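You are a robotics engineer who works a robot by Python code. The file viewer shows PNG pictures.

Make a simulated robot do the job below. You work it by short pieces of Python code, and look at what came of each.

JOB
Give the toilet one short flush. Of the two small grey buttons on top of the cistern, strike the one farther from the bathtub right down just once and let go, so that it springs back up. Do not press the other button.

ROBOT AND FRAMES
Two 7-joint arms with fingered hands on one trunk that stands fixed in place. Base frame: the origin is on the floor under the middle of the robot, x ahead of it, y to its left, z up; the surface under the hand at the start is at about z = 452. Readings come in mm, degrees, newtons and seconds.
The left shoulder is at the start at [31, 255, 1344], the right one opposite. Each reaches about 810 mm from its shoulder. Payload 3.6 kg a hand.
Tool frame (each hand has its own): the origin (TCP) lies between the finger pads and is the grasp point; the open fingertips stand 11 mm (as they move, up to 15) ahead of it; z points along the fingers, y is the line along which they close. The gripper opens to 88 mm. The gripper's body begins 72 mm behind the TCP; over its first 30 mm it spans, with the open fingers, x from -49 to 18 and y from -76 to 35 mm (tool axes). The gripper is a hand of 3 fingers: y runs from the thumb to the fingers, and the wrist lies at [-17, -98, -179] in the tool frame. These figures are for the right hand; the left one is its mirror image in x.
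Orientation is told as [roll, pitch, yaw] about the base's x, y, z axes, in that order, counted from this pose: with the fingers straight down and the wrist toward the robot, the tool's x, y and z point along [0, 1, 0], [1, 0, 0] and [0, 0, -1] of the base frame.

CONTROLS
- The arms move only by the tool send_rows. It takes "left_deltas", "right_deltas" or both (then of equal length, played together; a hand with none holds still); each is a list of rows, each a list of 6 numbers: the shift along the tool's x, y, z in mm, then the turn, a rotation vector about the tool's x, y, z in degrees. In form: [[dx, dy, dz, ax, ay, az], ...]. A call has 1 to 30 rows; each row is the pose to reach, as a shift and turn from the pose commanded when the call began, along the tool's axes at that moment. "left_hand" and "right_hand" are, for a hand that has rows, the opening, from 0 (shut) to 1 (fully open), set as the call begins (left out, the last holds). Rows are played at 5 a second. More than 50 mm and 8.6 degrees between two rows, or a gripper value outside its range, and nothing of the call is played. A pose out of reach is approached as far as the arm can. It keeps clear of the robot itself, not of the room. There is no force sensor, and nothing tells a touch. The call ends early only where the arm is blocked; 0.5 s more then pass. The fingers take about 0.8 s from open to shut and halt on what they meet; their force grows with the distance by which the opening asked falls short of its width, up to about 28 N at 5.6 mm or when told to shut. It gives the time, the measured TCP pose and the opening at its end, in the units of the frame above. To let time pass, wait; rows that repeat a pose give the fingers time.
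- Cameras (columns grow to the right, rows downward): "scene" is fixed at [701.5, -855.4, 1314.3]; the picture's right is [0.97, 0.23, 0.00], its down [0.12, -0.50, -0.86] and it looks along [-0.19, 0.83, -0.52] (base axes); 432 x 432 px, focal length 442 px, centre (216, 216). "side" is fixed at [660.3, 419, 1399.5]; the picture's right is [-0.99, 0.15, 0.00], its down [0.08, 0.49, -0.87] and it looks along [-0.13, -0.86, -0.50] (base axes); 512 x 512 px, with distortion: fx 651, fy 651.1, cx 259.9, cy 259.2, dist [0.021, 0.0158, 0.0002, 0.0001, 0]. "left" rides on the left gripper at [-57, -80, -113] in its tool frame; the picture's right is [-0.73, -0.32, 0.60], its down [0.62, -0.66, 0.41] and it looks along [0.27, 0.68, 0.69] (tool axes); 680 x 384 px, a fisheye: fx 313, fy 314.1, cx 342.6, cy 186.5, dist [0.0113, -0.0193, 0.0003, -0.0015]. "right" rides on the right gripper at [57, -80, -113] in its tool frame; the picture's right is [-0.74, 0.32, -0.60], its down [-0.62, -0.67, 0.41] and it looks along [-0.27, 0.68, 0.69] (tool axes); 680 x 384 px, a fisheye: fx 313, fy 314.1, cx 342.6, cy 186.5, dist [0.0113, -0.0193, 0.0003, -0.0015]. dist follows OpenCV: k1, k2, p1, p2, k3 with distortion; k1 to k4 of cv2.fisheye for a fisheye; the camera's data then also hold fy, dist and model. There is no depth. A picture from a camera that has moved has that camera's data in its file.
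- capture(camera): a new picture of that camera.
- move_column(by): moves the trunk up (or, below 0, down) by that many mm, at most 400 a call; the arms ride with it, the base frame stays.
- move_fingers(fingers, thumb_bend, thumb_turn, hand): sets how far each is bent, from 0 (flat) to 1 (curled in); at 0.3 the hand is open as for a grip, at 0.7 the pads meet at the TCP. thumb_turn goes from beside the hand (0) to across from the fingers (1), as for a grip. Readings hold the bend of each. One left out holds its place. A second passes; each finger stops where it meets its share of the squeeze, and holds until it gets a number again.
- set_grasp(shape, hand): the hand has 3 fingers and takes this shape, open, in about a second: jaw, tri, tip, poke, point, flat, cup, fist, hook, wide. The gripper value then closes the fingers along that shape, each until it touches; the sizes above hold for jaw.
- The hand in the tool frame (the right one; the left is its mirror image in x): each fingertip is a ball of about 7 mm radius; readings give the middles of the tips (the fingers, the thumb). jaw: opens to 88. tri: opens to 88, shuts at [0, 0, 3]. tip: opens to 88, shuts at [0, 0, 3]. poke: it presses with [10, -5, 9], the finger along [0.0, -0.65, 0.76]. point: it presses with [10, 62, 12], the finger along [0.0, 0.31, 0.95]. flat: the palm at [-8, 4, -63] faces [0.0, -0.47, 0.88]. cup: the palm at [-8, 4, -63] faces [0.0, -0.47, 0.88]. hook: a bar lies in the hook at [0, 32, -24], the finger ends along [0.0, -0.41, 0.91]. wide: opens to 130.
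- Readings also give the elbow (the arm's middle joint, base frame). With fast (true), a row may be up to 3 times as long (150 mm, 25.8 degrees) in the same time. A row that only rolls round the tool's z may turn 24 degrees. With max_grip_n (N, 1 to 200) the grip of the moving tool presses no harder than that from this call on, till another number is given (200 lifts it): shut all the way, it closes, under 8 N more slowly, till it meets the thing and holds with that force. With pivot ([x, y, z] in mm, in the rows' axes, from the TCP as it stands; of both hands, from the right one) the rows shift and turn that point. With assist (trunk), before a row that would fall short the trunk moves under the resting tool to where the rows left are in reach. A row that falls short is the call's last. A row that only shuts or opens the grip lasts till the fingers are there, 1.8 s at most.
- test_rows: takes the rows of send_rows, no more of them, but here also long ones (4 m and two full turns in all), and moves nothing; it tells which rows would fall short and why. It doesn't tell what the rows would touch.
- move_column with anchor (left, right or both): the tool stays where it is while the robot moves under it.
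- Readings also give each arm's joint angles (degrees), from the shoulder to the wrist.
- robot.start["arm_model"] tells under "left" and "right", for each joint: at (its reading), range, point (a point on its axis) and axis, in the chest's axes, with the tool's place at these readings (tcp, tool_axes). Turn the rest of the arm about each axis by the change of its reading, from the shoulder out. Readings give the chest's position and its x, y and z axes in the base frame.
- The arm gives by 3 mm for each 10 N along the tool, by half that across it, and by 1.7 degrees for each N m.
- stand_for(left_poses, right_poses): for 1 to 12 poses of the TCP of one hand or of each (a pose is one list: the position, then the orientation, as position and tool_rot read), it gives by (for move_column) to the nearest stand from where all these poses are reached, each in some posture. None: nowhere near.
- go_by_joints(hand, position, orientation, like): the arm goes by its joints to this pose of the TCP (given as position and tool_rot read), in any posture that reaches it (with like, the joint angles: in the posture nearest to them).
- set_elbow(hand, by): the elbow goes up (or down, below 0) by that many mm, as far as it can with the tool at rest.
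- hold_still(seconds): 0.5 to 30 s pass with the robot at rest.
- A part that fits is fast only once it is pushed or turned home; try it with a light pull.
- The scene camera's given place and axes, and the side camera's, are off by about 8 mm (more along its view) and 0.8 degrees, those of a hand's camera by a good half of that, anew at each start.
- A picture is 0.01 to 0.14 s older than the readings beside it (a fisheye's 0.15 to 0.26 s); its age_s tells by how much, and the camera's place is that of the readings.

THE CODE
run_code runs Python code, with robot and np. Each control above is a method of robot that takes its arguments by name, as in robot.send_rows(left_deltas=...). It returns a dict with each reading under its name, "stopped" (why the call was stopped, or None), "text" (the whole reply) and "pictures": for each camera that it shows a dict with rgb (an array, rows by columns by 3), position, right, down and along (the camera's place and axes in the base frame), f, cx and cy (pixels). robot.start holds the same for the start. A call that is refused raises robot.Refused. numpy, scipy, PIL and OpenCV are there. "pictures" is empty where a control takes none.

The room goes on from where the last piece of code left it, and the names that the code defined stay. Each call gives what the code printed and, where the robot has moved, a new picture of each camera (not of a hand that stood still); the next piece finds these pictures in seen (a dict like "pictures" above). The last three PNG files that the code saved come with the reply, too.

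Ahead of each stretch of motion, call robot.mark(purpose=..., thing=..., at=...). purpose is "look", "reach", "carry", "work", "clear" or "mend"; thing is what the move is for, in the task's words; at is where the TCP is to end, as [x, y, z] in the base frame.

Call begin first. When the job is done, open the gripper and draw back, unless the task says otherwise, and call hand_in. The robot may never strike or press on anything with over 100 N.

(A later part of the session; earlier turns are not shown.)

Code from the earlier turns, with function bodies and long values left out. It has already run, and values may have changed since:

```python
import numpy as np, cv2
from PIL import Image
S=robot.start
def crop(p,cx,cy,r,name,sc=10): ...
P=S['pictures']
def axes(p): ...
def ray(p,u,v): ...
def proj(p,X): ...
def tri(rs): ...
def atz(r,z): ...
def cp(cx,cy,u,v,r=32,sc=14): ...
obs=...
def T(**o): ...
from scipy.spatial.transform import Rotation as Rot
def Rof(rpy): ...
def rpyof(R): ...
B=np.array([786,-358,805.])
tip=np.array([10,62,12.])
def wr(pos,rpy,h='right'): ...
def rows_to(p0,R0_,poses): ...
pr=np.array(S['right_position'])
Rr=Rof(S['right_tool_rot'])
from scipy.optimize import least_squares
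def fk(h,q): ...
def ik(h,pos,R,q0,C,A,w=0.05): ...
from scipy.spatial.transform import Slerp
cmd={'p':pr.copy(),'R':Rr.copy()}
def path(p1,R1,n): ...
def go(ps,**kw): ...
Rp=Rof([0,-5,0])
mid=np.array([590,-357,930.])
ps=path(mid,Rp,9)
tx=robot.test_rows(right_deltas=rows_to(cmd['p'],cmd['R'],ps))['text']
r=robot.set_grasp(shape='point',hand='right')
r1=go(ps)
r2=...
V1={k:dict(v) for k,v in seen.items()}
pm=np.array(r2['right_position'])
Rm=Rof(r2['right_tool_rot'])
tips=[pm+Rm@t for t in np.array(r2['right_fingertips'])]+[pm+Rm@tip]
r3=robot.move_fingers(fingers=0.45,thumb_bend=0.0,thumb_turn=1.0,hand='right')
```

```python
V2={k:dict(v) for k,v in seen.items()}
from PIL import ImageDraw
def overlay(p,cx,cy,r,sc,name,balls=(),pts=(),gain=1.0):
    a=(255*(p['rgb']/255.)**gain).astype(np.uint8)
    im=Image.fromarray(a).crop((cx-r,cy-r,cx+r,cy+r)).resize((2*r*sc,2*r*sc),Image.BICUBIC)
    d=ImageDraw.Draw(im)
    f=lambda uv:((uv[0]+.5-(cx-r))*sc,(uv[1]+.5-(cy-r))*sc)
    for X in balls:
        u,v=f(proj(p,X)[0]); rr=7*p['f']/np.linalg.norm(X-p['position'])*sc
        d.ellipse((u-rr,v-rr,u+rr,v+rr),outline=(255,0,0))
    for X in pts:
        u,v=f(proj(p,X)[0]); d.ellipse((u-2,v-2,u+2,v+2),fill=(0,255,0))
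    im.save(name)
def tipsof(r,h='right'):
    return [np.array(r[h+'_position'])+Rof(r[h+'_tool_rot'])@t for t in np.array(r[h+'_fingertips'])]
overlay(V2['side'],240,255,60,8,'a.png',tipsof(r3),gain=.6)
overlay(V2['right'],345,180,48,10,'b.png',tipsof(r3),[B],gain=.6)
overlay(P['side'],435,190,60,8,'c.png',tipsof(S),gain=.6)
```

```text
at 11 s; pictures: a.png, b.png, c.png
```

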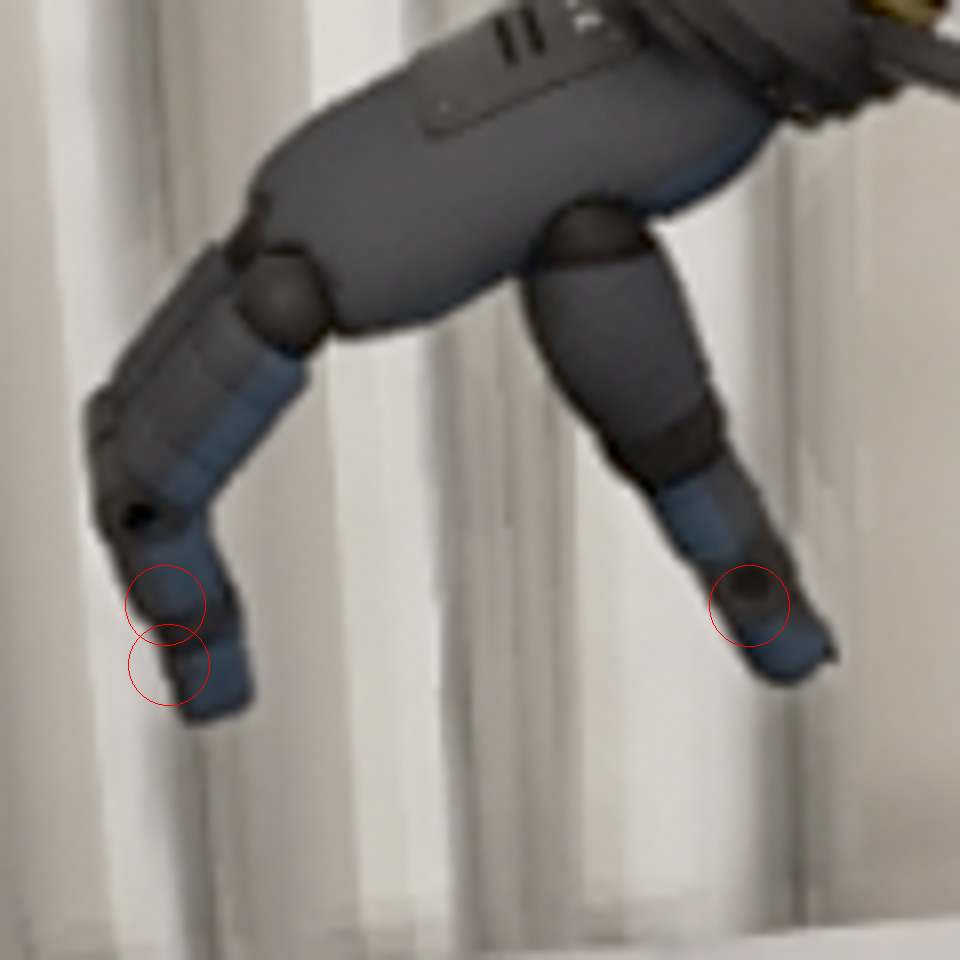

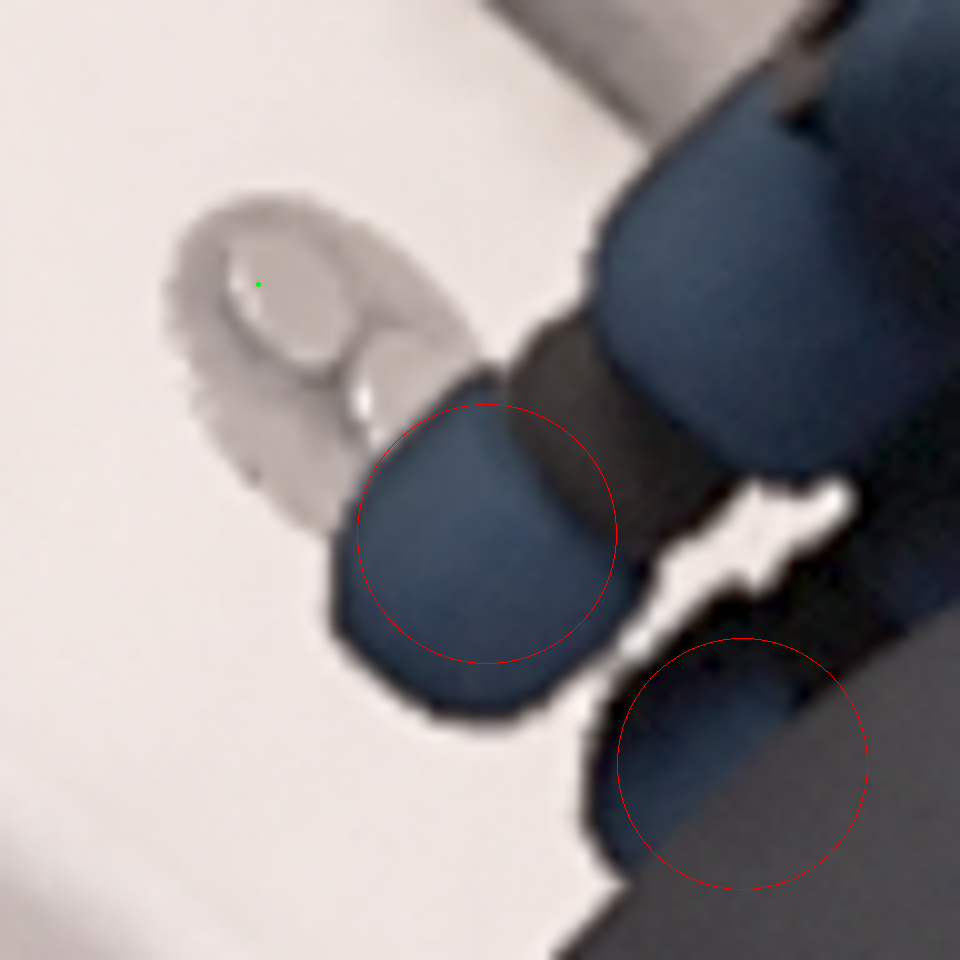

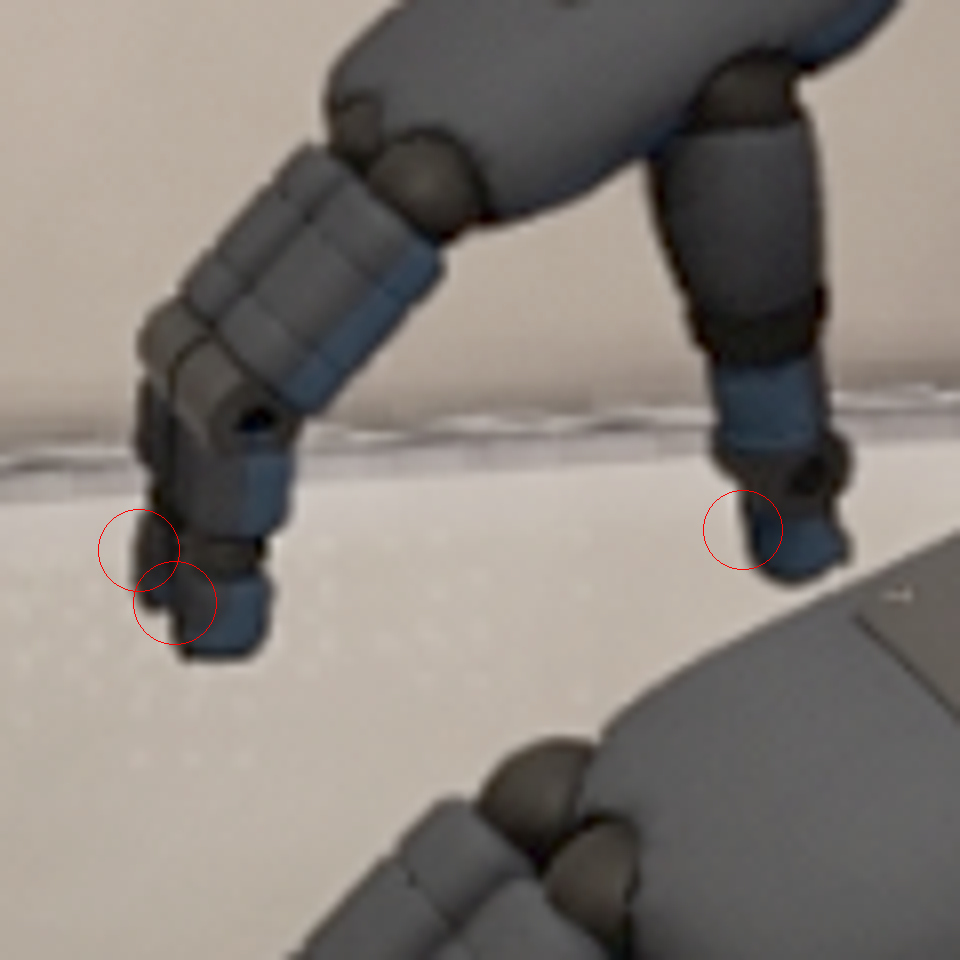

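```python
def adj(p,x):
    q=dict(p);A=axes(p)
    q['position']=np.array(p['position'])+A.T@x[:3]
    A2=Rot.from_rotvec(x[3:6],degrees=True).as_matrix().T@A
    q['right'],q['down'],q['along']=A2
    return q
# (camera, picture, point name or known point, pixel, sigma px)
OB=[]
for n,o in obs.items():
    if n=='plate': continue
    for k,uv in o.items(): OB.append((k,P[k],n,uv,.5))
OB+=[('right',V2['right'],'small',cp(345,180,290,297,48,10),.6),
 ('right',V2['right'],tipsof(r3)[0],cp(345,180,487,562,48,10),1.5),
 ('side',V2['side'],tipsof(r3)[0],cp(240,255,213,680,60,8),.7),
 ('side',P['side'],tipsof(S)[0],cp(435,190,221,615,60,8),.7),
 ('side',P['side'],tipsof(S)[2],cp(435,190,790,540,60,8),1.0),
 ('side',P['side'],tipsof(S,'left')[1],(415,317),1.5)]
names=['small','big'];cams=['side','right','left']
def BA(OB):
    def f(x):
        res=[]
        for k,p,n,uv,s in OB:
            c=cams.index(k);X=x[18+3*names.index(n):21+3*names.index(n)] if isinstance(n,str) else n
            res+=list((proj(adj(p,x[6*c:6*c+6]),X)[0]-uv)/s)
        for c,sg in enumerate([1,.55,.55]):
            res+=list(x[6*c:6*c+3]/(np.array([5,5,8])*sg))+list(x[6*c+3:6*c+6]/(.5*sg))
        res.append((x[20]-x[23])/.3)
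        return np.array(res)
    s=least_squares(f,np.r_[np.zeros(18),B,B+[0,-24,0]])
    sd=np.sqrt(np.diag(np.linalg.inv(s.jac.T@s.jac)))
    print('cams',s.x[:18].reshape(3,6).round(2));print('pts',s.x[18:].reshape(-1,3).round(1),sd[18:21].round(1));print('res',s.fun[:2*len(OB)].round(1))
    return s.x
x=BA(OB)
Bs,Bb=x[18:21],x[21:24]
sideC=adj(P['side'],x[:6])
for uv in [(110,585),(312,570),(28,925),(333,800)]: print(uv,atz(ray(sideC,uv[0]/2,uv[1]/2),Bs[2]-7).round())
M=np.array([-10,34.8,2.9])
for roll,off in [(15,[0,3,45]),(15,[-15,0,45]),(15,[-5,-10,45]),(10,[0,0,50]),(15,[0,3,25])]:
    R=Rof([roll,0,0]);t=Bs+off-R@M
    c=dict(V2['right']);Rt=Rof(r3['right_tool_rot']);c['position']=t+R@Rt.T@(V2['right']['position']-r3['right_position'])
    c['right'],c['down'],c['along']=(R@Rt.T@axes(V2['right']).T).T
    print(roll,off,t.round(),proj(adj(c,x[6:12]),[Bs,Bb]).round())
R=Rof([15,0,0]);t=Bs+[0,3,45]-R@M
cmd['p']=np.array(r3['right_position']);cmd['R']=Rof(r3['right_tool_rot'])
print(robot.test_rows(right_deltas=rows_to(cmd['p'],cmd['R'],[(t,R),(t-[0,0,50],R)]))['text'])
```

```text
cams [[-1.65 -1.23  0.28  0.08 -0.37  0.08]
 [ 0.06 -1.44  0.44  0.   -0.05  0.  ]
 [ 0.69 -0.56 -1.86  0.09  0.1  -0.  ]]
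pts [[ 792.  -361.6  803. ]
 [ 791.6 -385.3  803. ]] [1.6 1.6 1.8]
res [-0.1  0.1  0.   0.1  0.4  0.1  0.1 -0.1 -0.1  0.1 -0.3 -0.3 -0.  -0.2
  0.1 -0.1 -0.1 -0.1 -0.1  0.   0.   0.1  0.1 -0.1]
(110, 585) [ 875. -562.  796.]
(312, 570) [ 704. -560.  796.]
(28, 925) [ 876. -181.  796.]
(333, 800) [ 692. -263.  796.]
15 [0, 3, 45] [ 757. -350.  853.] [[344. 246.]
 [374. 263.]]
15 [-15, 0, 45] [ 742. -353.  853.] [[347. 228.]
 [376. 244.]]
15 [-5, -10, 45] [ 752. -363.  853.] [[330. 232.]
 [360. 249.]]
10 [0, 0, 50] [ 757. -352.  858.] [[332. 244.]
 [360. 262.]]
15 [0, 3, 25] [ 757. -350.  833.] [[357. 233.]
 [389. 251.]]
every row is in reach
right fingertips at the last pose, as now bent (base frame): [[793.0, -341.0, 804.0], [793.0, -361.0, 799.0], [692.0, -347.0, 810.0]]
at 11 s; pictures: scene, side
```

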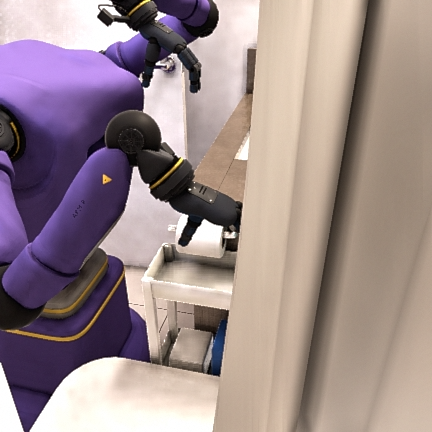

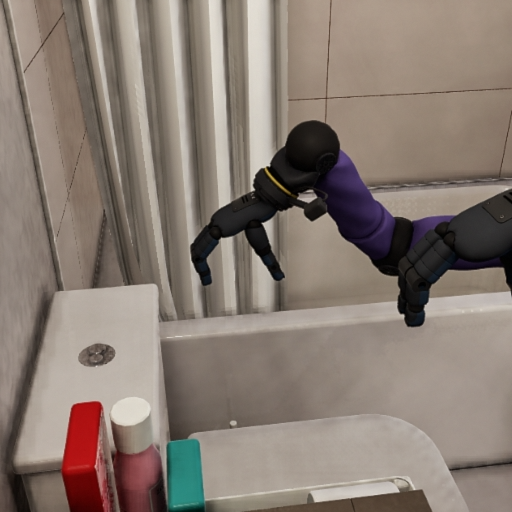

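```python
Rw=Rof([15,0,0])
hov=Bs+[-12,-4,48]-Rw@M
robot.mark(purpose='reach',thing='the small grey button farther from the bathtub',at=[float(v) for v in hov.round()])
r4=go(path(hov,Rw,6))
print(hov.round(1),{k:v for k,v in r4.items() if k.startswith('right') or k in('stopped','left_position','chest position')})
print(np.round(tipsof(r4),1))
```

```text
[ 745.2 -356.7  856.4] {'stopped': None, 'left_position': [413.7, -30.3, 1079.2], 'right_position': [743.1, -359.1, 857.2], 'right_tool_rot': [15.1, -0.6, -0.1], 'right_width': 87.9, 'right_shape': 'fingers', 'right_bend': [0.45, 0.0, 0.95], 'right_fingertips': [[9.7, 35.5, 3.0], [-10.0, 34.6, 2.8], [1.5, -66.0, -6.5]], 'right_joint angles': [76.4, 29.6, -16.9, 61.6, 45.9, -80.2, 6.5], 'right_elbow': [372.6, -400.5, 911.9], "right joints allow a turn about the tool's z of": [80.0, -40.0], 'chest position': [104.7, -0.8, 1024.5]}
[[ 778.6 -349.   857.2]
 [ 777.7 -368.1  852.3]
 [ 677.  -359.2  863.2]]
at 13 s; pictures: scene, right, side
```

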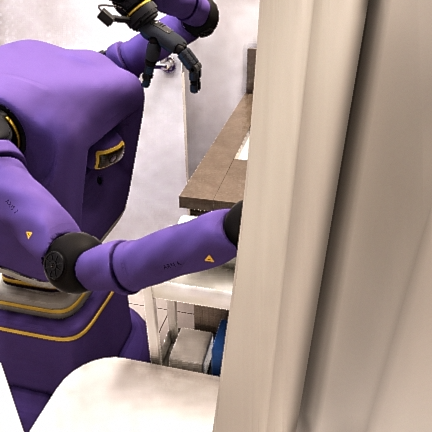

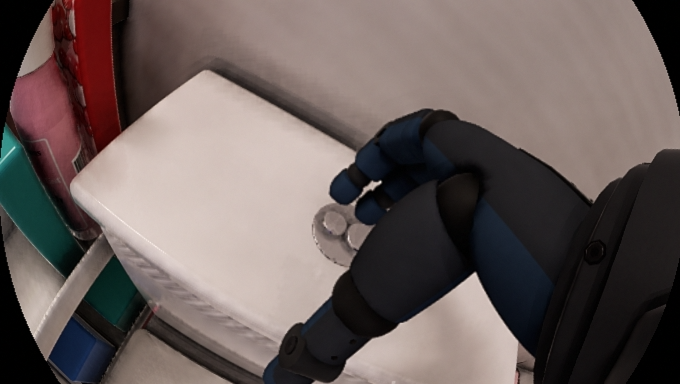

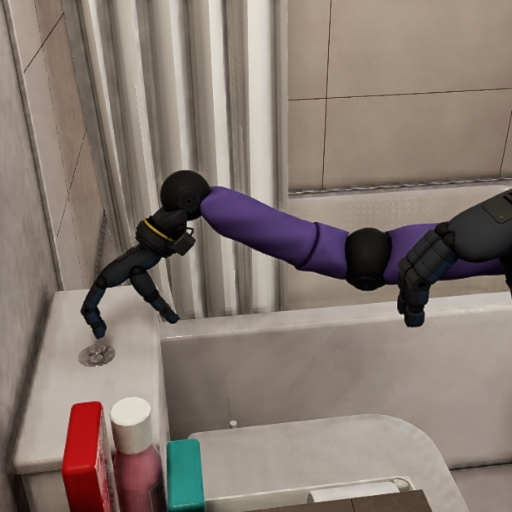

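```python
V3={k:dict(v) for k,v in seen.items()}
def circ(c,r,n=24): return [c+[r*np.cos(a),r*np.sin(a),0] for a in np.linspace(0,2*np.pi,n,endpoint=False)]
overlay(adj(V3['right'],x[6:12]),350,215,48,10,'a.png',tipsof(r4),[Bs]+circ(Bs,10.2)+circ(Bb,13.5),gain=.8)
overlay(adj(V3['side'],x[:6]),100,335,40,12,'b.png',tipsof(r4),[Bs]+circ(Bs,10.2),gain=.7)
crop(V3['right'],340,230,36,'c.png',13)
print(V3['right']['age_s'],proj(adj(V3['right'],x[6:12]),Bs))
```

```text
0.255 [[337.80688407 230.45631142]]
at 13 s; pictures: a.png, b.png, c.png
```

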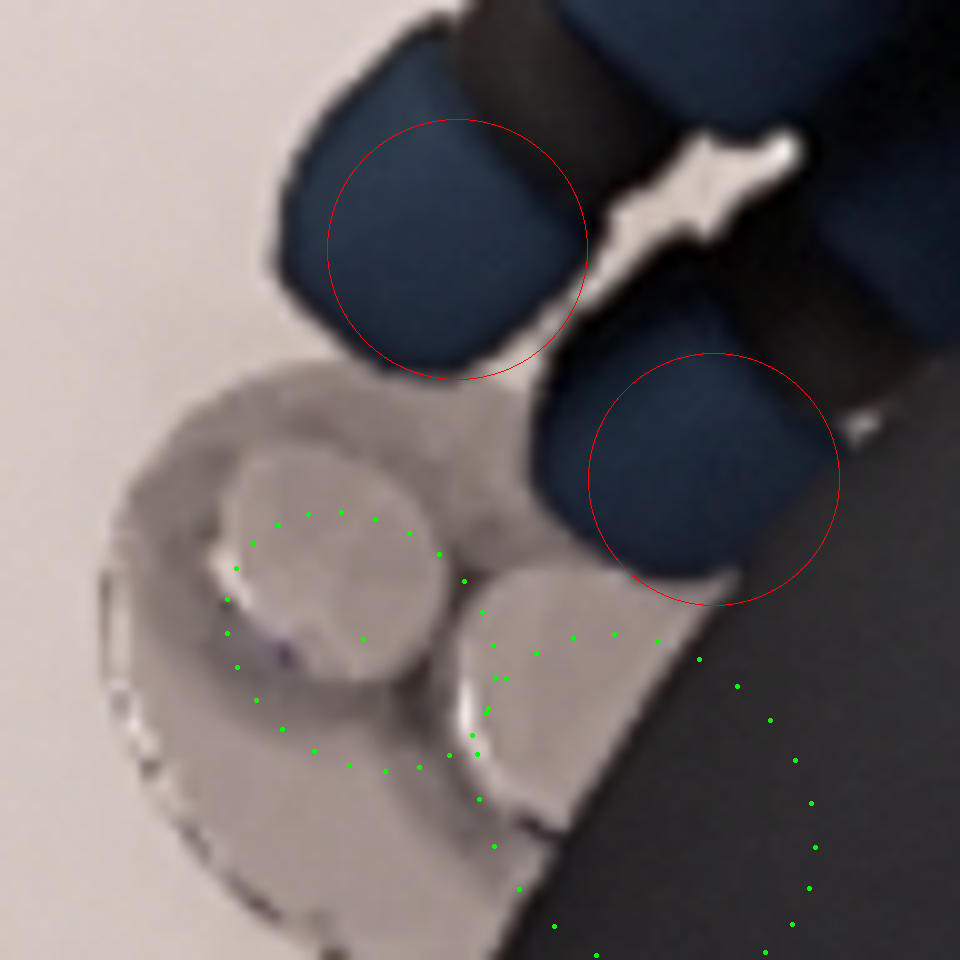

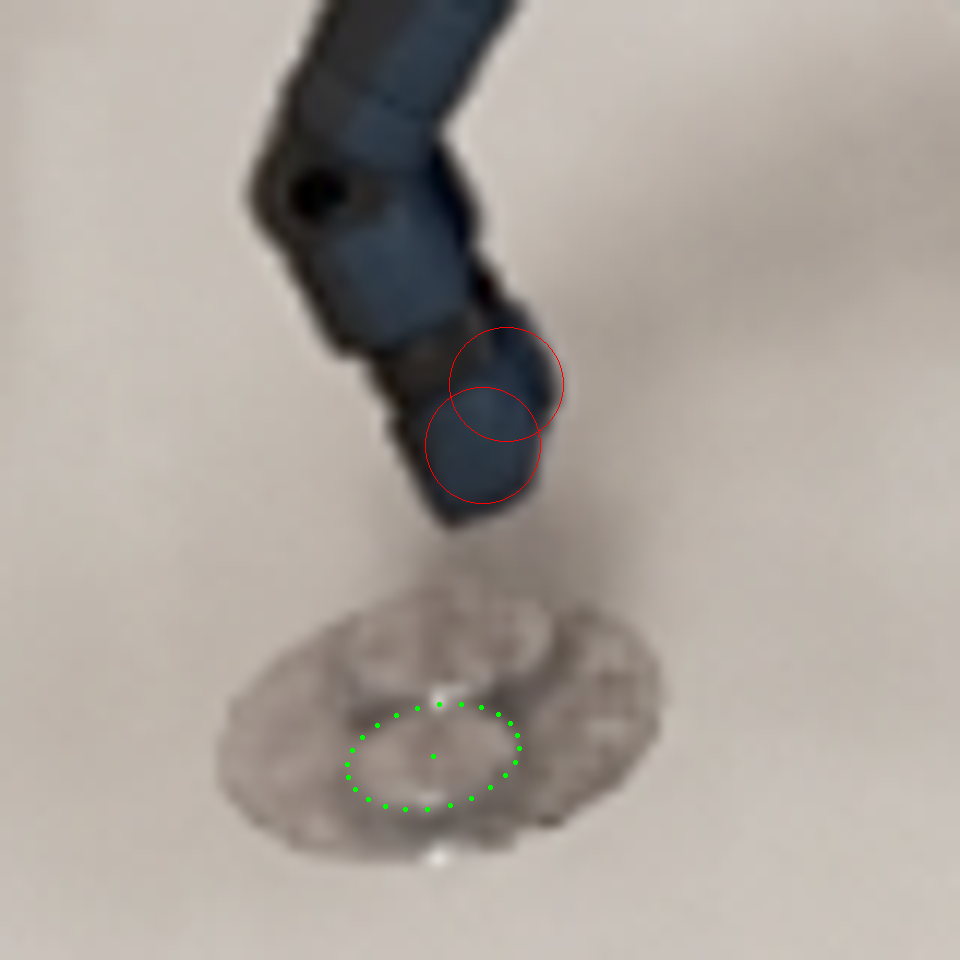

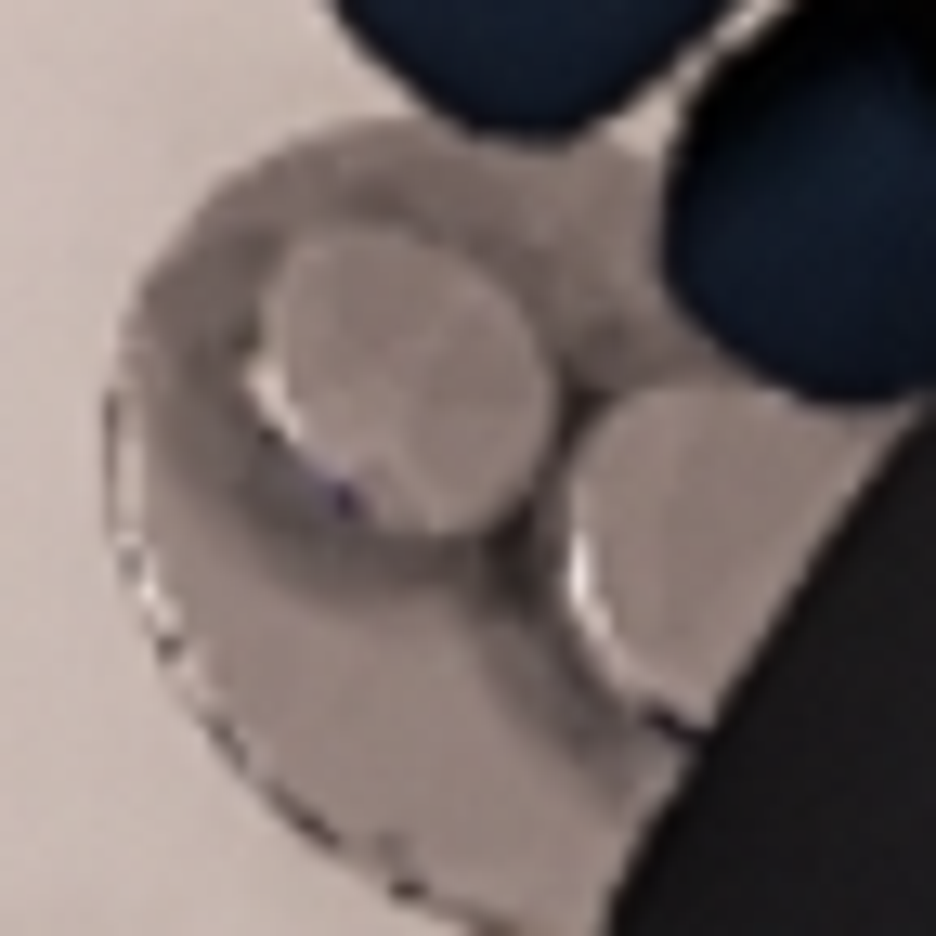

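```python
c1=robot.capture(camera='right');c2=robot.capture(camera='side')
print({k:v for k,v in c1.items() if k not in('pictures',)})
R3=c1['pictures']['right'];S3=c2['pictures']['side']
print(R3['position'],V3['right']['position'],R3['along'],V3['right']['along'],R3['age_s'])
crop(R3,350,215,48,'a.png',10)
overlay(S3,100,335,40,12,'b.png',gain=.6)
overlay(R3,360,190,40,12,'c.png',gain=.5)
```

```text
{'stopped': None, 'text': 'taken', 'taken': ''}
[ 663.6 -333.1  979.8] [ 663.6 -333.1  979.8] [ 0.6813 -0.0783 -0.7277] [ 0.6813 -0.0783 -0.7277] 0.255
at 13 s; pictures: a.png, b.png, c.png
```

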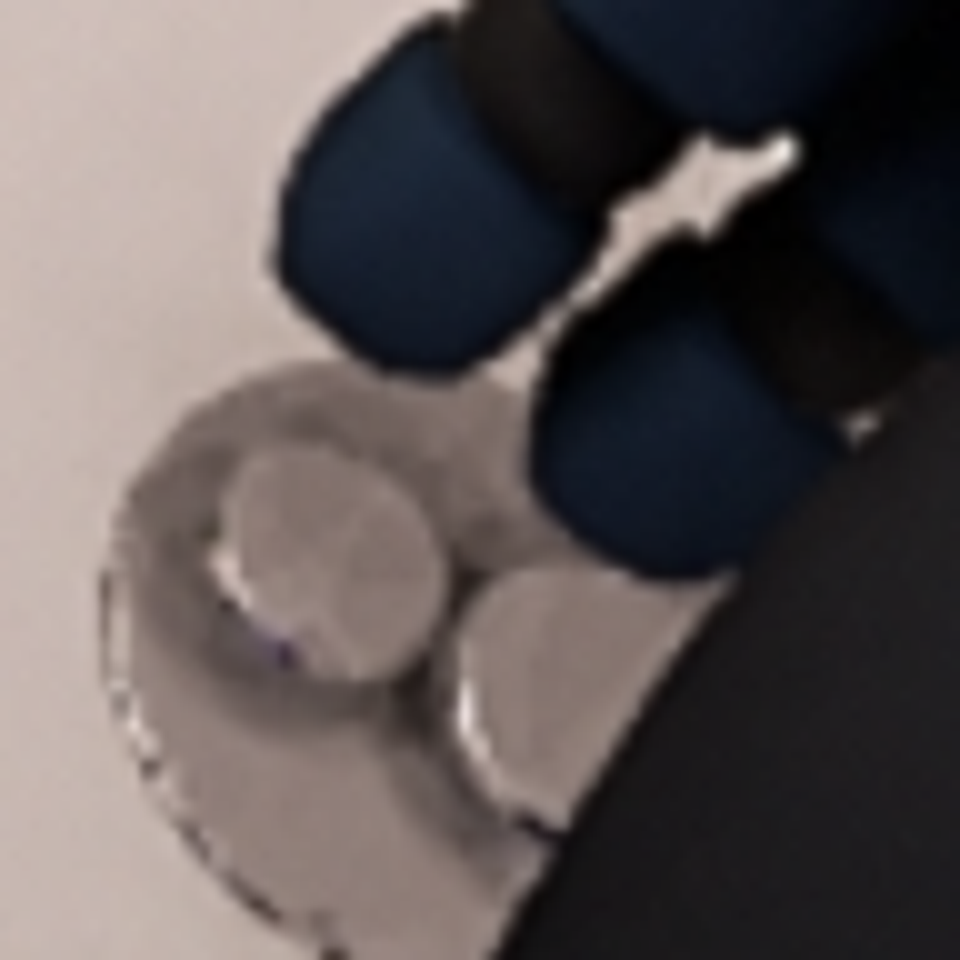

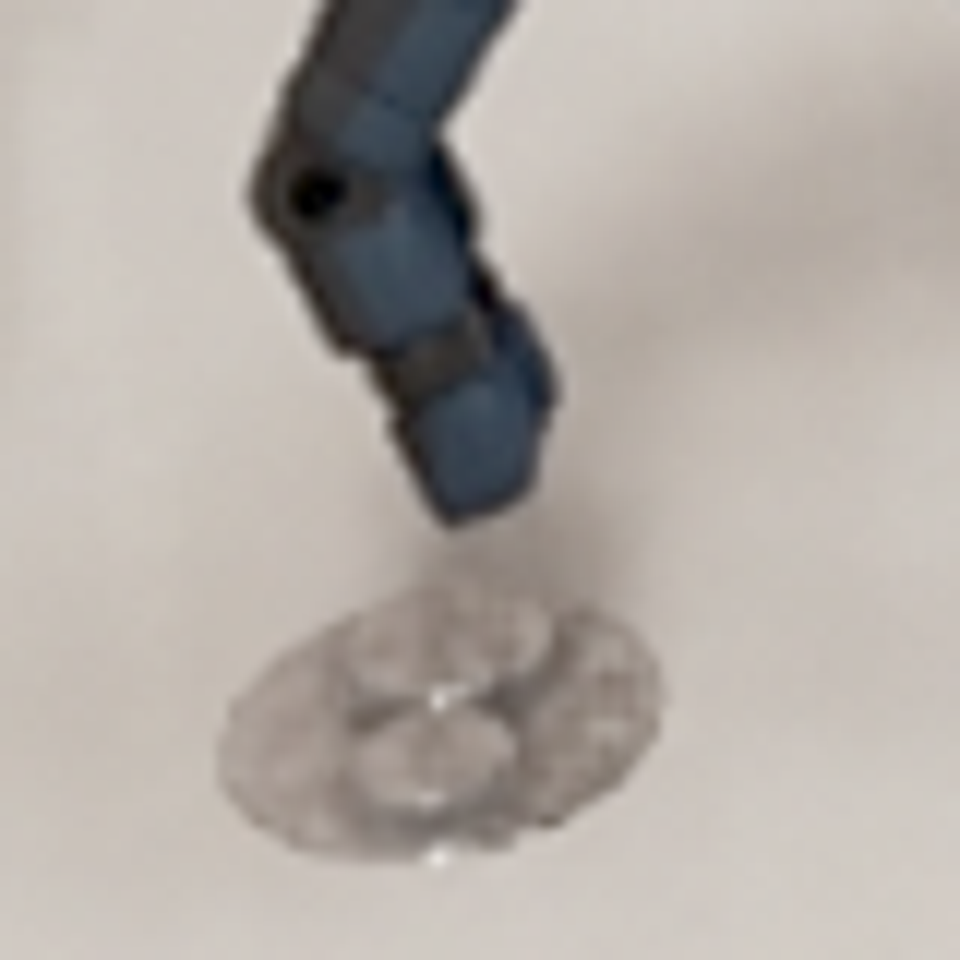

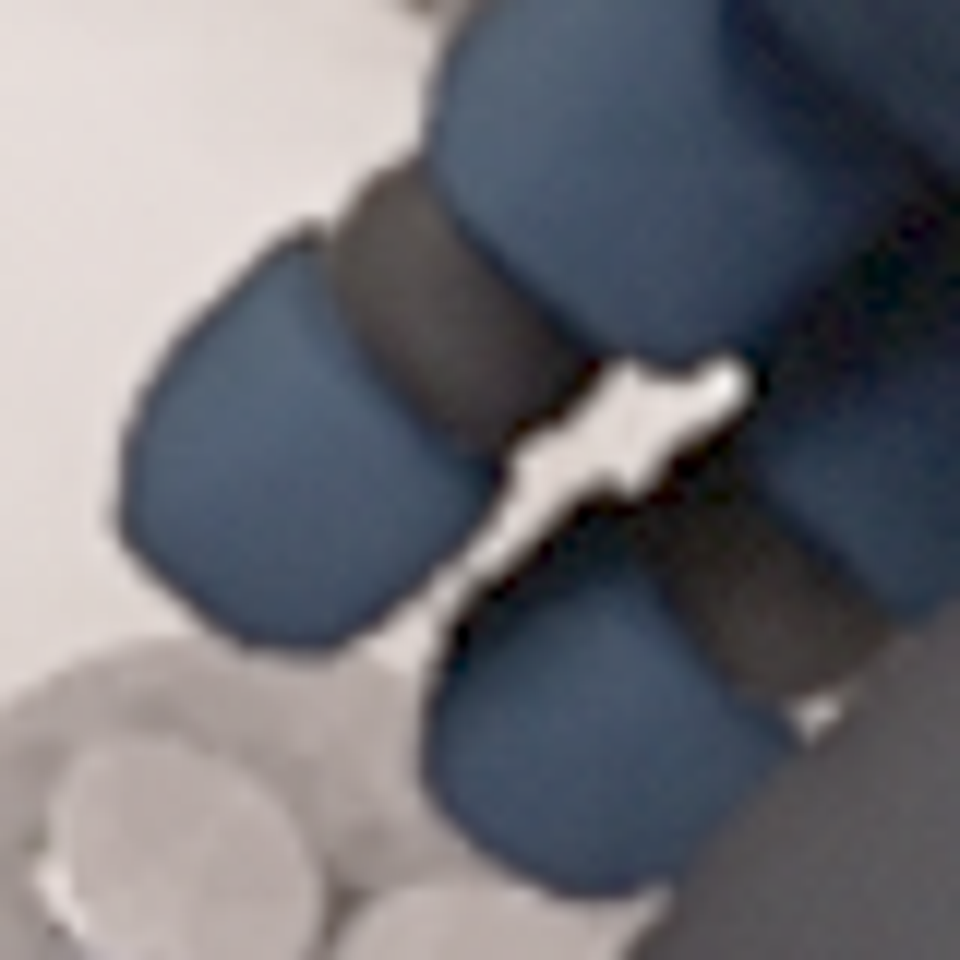

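```python
RD=[S,r3,r4]
def dpose(i,n):
    p0=np.array(RD[i]['right_position']);dR=Rot.from_rotvec(n[3:6],degrees=True).as_matrix()
    return (lambda X:p0+n[:3]+dR@(np.array(X)-p0)),dR
def movecam(p,i,n):
    F,dR=dpose(i,n);q=dict(p);q['position']=F(p['position']);q['right'],q['down'],q['along']=(dR@axes(p).T).T;return q
O2=[]
for n in names:
    for k,uv in obs[n].items(): O2.append((k,P[k],0,n,uv,.5))
O2+=[('right',V2['right'],1,'small',cp(345,180,290,297,48,10),.6),
 ('right',R3,2,'small',cp(350,215,333,562,48,10),.5),
 ('right',R3,2,0,cp(350,215,430,232,48,10),1.5),
 ('right',R3,2,1,cp(350,215,682,440,48,10),1.5),
 ('side',S3,2,0,cp(100,335,472,448,40,12),.5),
 ('side',V2['side'],1,0,cp(240,255,213,680,60,8),.7),
 ('side',P['side'],0,0,cp(435,190,221,615,60,8),.7),
 ('side',P['side'],0,2,cp(435,190,790,540,60,8),1.0)]
def f(x):
    res=[];N=x[24:].reshape(3,6)
    for k,p,i,n,uv,s in O2:
        c=cams.index(k)
        X=x[18+3*names.index(n):21+3*names.index(n)] if isinstance(n,str) else dpose(i,N[i])[0](tipsof(RD[i])[n])
        q=movecam(p,i,N[i]) if k=='right' else p
        res+=list((proj(adj(q,x[6*c:6*c+6]),X)[0]-uv)/s)
    for c,sg in enumerate([1,.55,.55]):
        res+=list(x[6*c:6*c+3]/(np.array([5,5,8])*sg))+list(x[6*c+3:6*c+6]/(.5*sg))
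    res+=list((N/[1,1,1,.25,.25,.25]).ravel());res.append((x[20]-x[23])/.3)
    return np.array(res)
s=least_squares(f,np.r_[x,np.zeros(18)]);y=s.x
print(y[:18].reshape(3,6).round(2));print(y[18:24].reshape(2,3).round(1));print(y[24:].reshape(3,6).round(2));print(s.fun[:2*len(O2)].round(1))
rel=lambda y:y[18:21]-dpose(2,y[36:42])[0](tipsof(r4)[1])
J=np.array([(rel(y+1e-3*e)-rel(y))/1e-3 for e in np.eye(len(y))]).T
print('button - middle tip',rel(y).round(1),'sd',np.sqrt(np.diag(J@np.linalg.inv(s.jac.T@s.jac)@J.T)).round(1))
print(robot.test_rows(right_deltas=[[0,0,0,0,0,0]])['text'])
# sizes: top rim and foot of the small button, plate rim
cam=adj(movecam(R3,2,y[36:42]),y[6:12]);Bs2=y[18:21];Bb2=y[21:24];pc=(Bs2+Bb2)/2
overlay(cam,345,228,40,12,'a.png',[],circ(Bs2,9.5)+circ(Bs2-[0,0,5],9.5)[7:18]+circ(Bb2,12.5)+circ(pc-[0,0,5],28,48),gain=.8)
```

```text
[[-2.1  -0.1   2.35  0.16 -0.33  0.13]
 [ 1.18  0.67 -7.75  0.19 -0.12 -0.  ]
 [ 0.06 -0.88 -1.49  0.11  0.04 -0.05]]
[[ 791.2 -359.4  805.9]
 [ 790.3 -383.   805.9]]
[[ 0.06  0.13 -0.12  0.04  0.03  0.08]
 [ 0.06  0.84  0.58  0.11 -0.21  0.19]
 [-0.22 -0.83 -0.54 -0.02  0.14 -0.06]]
[-0.9 -0.2  0.2 -0.   0.2  0.   0.  -0.3 -0.3 -0.  -0.2 -0.2 -0.1 -0.9
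 -0.2  0.8  0.6 -0.8  0.2  0.1  1.1  0.5 -0.5  0.  -0.  -0.   0.1 -0. ]
button - middle tip [ 13.7   9.5 -45.7] sd [0.9 0.8 1.2]
every row is in reach
right fingertips at the last pose, as now bent (base frame): [[781.0, -348.0, 857.0], [781.0, -367.0, 852.0], [679.0, -358.0, 863.0]]
at 13 s; pictures: scene, side, a.png
```

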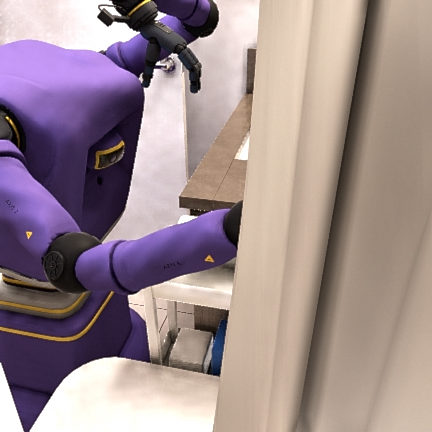

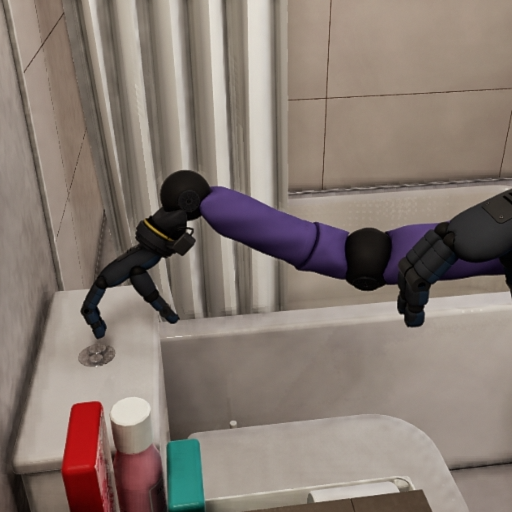

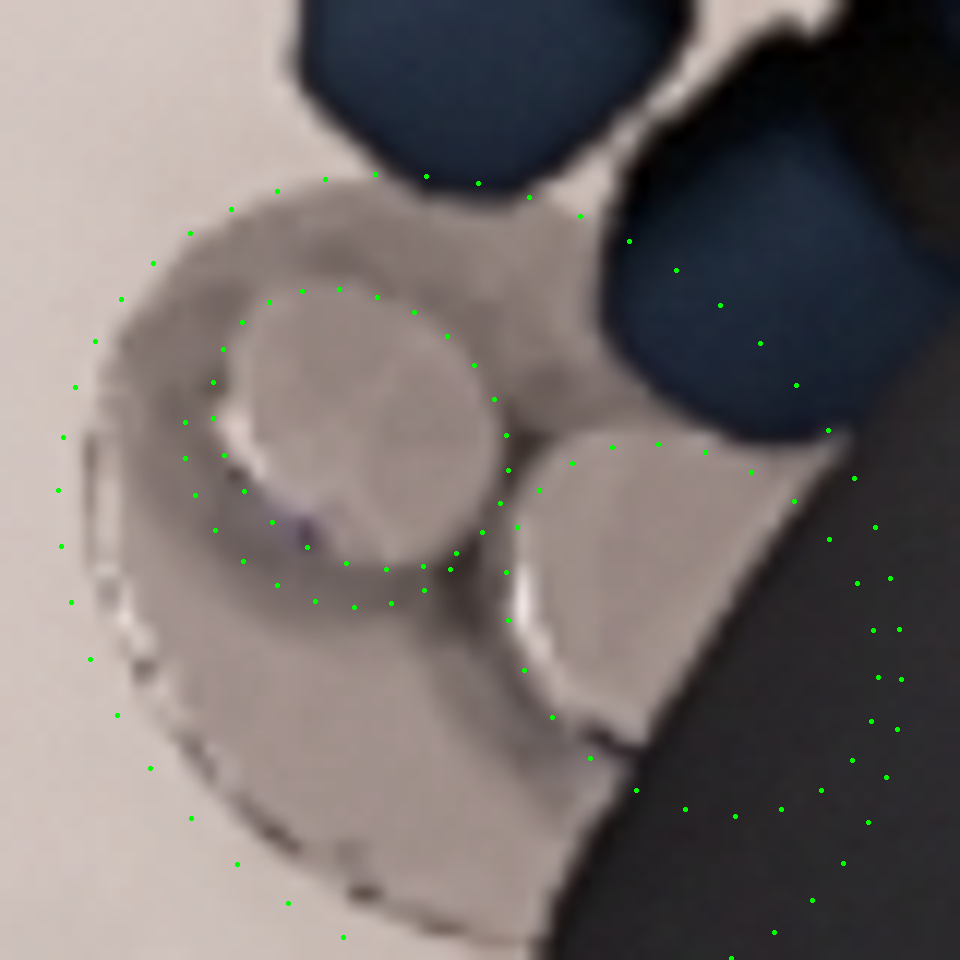

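```python
cmd['R']=Rw
tgt=cmd['p']+[12.0,12.5,-30]
robot.mark(purpose='reach',thing='the small grey button farther from the bathtub',at=[float(v) for v in (np.array(r4['right_position'])+[12,12.5,-30]).round()])
r5=go(path(tgt,Rw,3))
print({k:v for k,v in r5.items() if k in('right_position','right_tool_rot','right_fingertips','stopped')})
print(np.round(tipsof(r5),1))
print(robot.test_rows(right_deltas=[[0,0,0,0,0,0]])['text'])
R5=robot.capture(camera='right')['pictures']['right'];S5=robot.capture(camera='side')['pictures']['side']
overlay(adj(R5,y[6:12]),360,212,40,12,'a.png',tipsof(r5),[Bs2]+circ(Bs2,9.3),gain=.7)
overlay(adj(S5,y[:6]),97,345,32,15,'b.png',tipsof(r5),[Bs2],gain=.6)
```

```text
{'stopped': None, 'right_position': [756.8, -347.6, 824.5], 'right_tool_rot': [15.0, -0.5, -0.2], 'right_fingertips': [[9.7, 35.5, 3.0], [-10.0, 34.6, 2.8], [1.5, -66.0, -6.5]]}
[[ 792.3 -337.6  824.4]
 [ 791.4 -356.7  819.5]
 [ 690.7 -347.6  830.6]]
every row is in reach
right fingertips at the last pose, as now bent (base frame): [[793.0, -336.0, 827.0], [793.0, -355.0, 822.0], [691.0, -346.0, 833.0]]
at 14 s; pictures: scene, right, side, a.png, b.png
```

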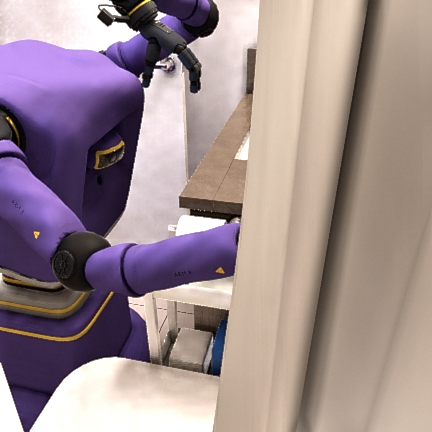

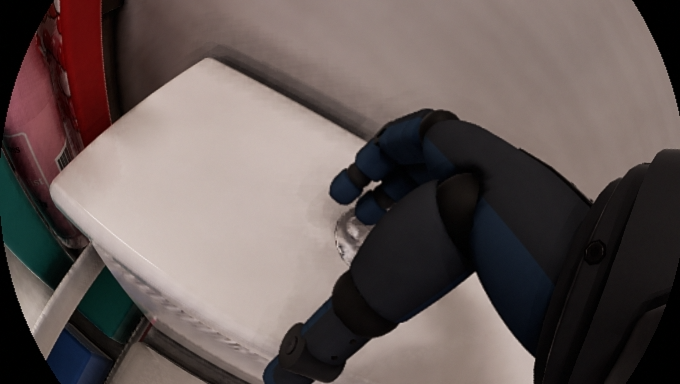

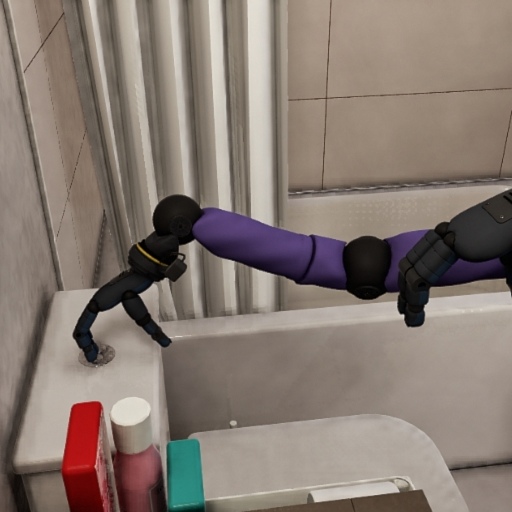

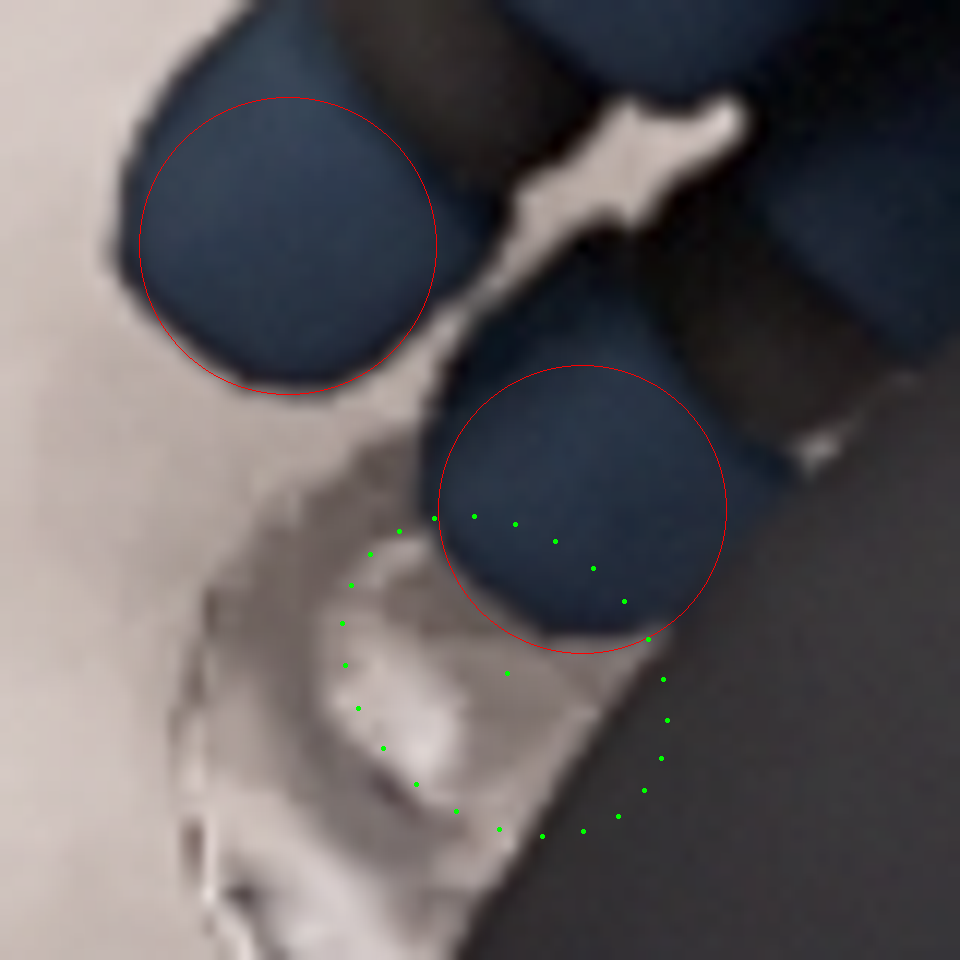

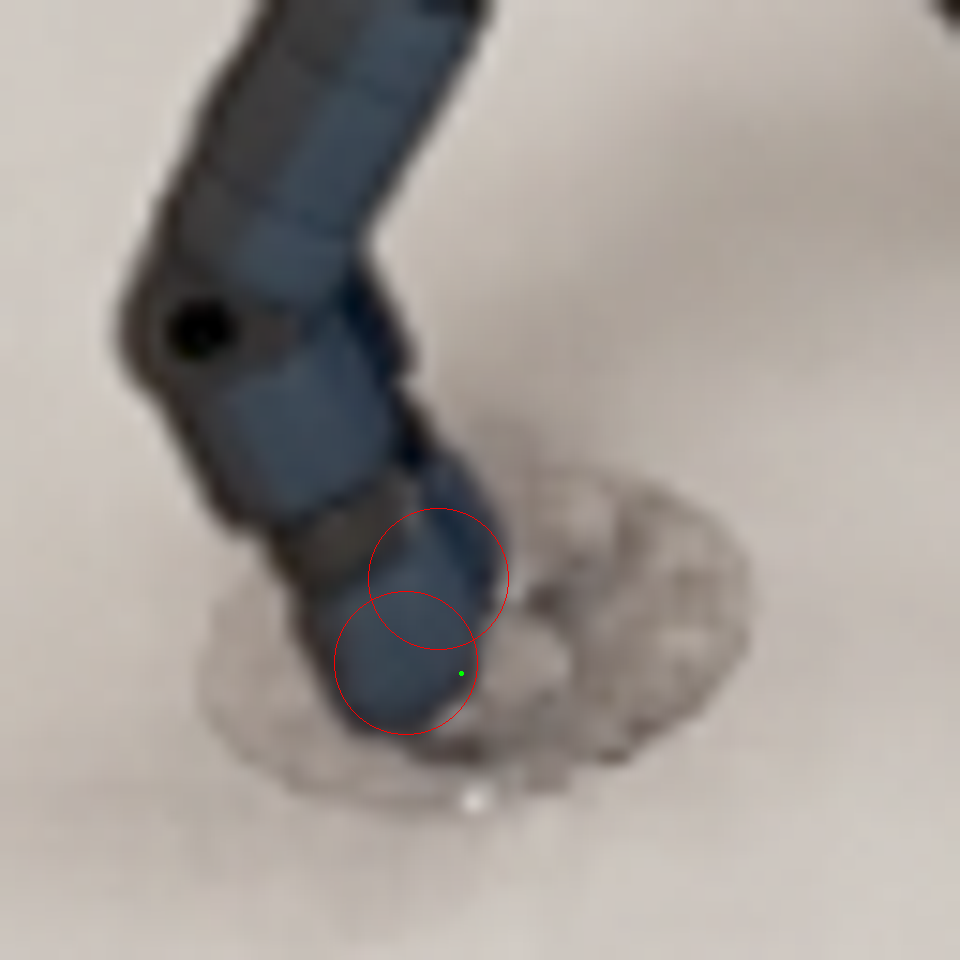

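```python
p_up=cmd['p'].copy()
robot.mark(purpose='work',thing='the small grey button farther from the bathtub',at=[755,-347,812])
r6=go([(p_up+[-1.5,0.2,-6],Rw),(p_up+[-1.5,0.5,-14],Rw),(p_up+[-1.5,0.7,-20],Rw)])
print({k:v for k,v in r6.items() if k in('time_s','right_position','right_tool_rot','right_fingertips','right_bend','stopped')})
print(np.round(tipsof(r6),1)); print(r6['pictures'].keys())
```

```text
{'stopped': None, 'time_s': 15.1, 'right_position': [758.9, -346.8, 814.9], 'right_tool_rot': [15.0, -1.7, -0.3], 'right_bend': [0.46, 0.0, 0.96], 'right_fingertips': [[10.0, 33.9, 3.9], [-10.3, 33.8, 3.7], [2.4, -66.9, -6.2]]}
[[ 792.9 -336.3  814.7]
 [ 792.8 -356.   809.7]
 [ 691.8 -345.7  819.5]]
dict_keys([])
at 15 s; pictures: scene, right, side
```

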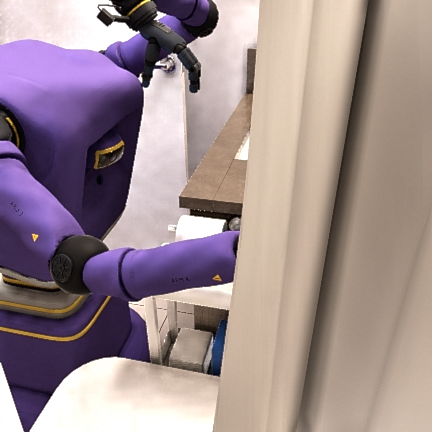

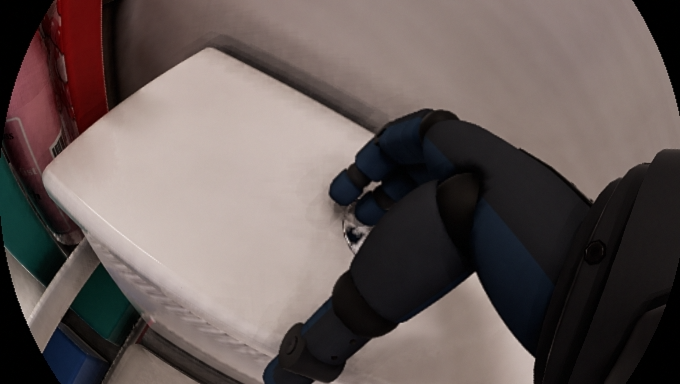

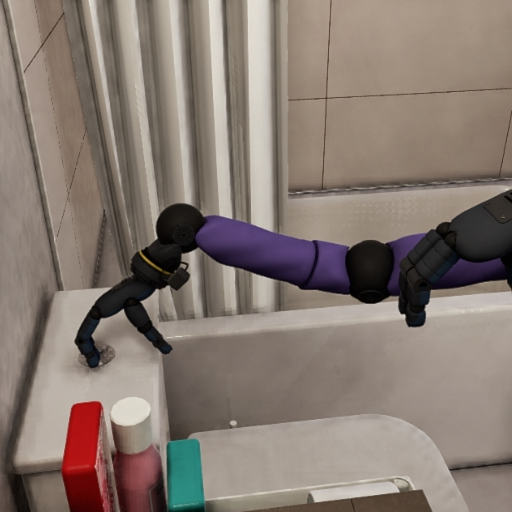

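```python
V6={k:dict(v) for k,v in seen.items()}
overlay(V6['right'],360,215,40,12,'a.png',gain=.7)
overlay(V6['side'],97,350,28,17,'b.png',gain=.8)
overlay(adj(V6['right'],y[6:12]),360,215,40,12,'c.png',tipsof(r6),circ(Bs2,9.3,36)+circ(Bs2-[0,0,3.5],9.3,12),gain=.7)
```

```text
at 15 s; pictures: a.png, b.png, c.png
```

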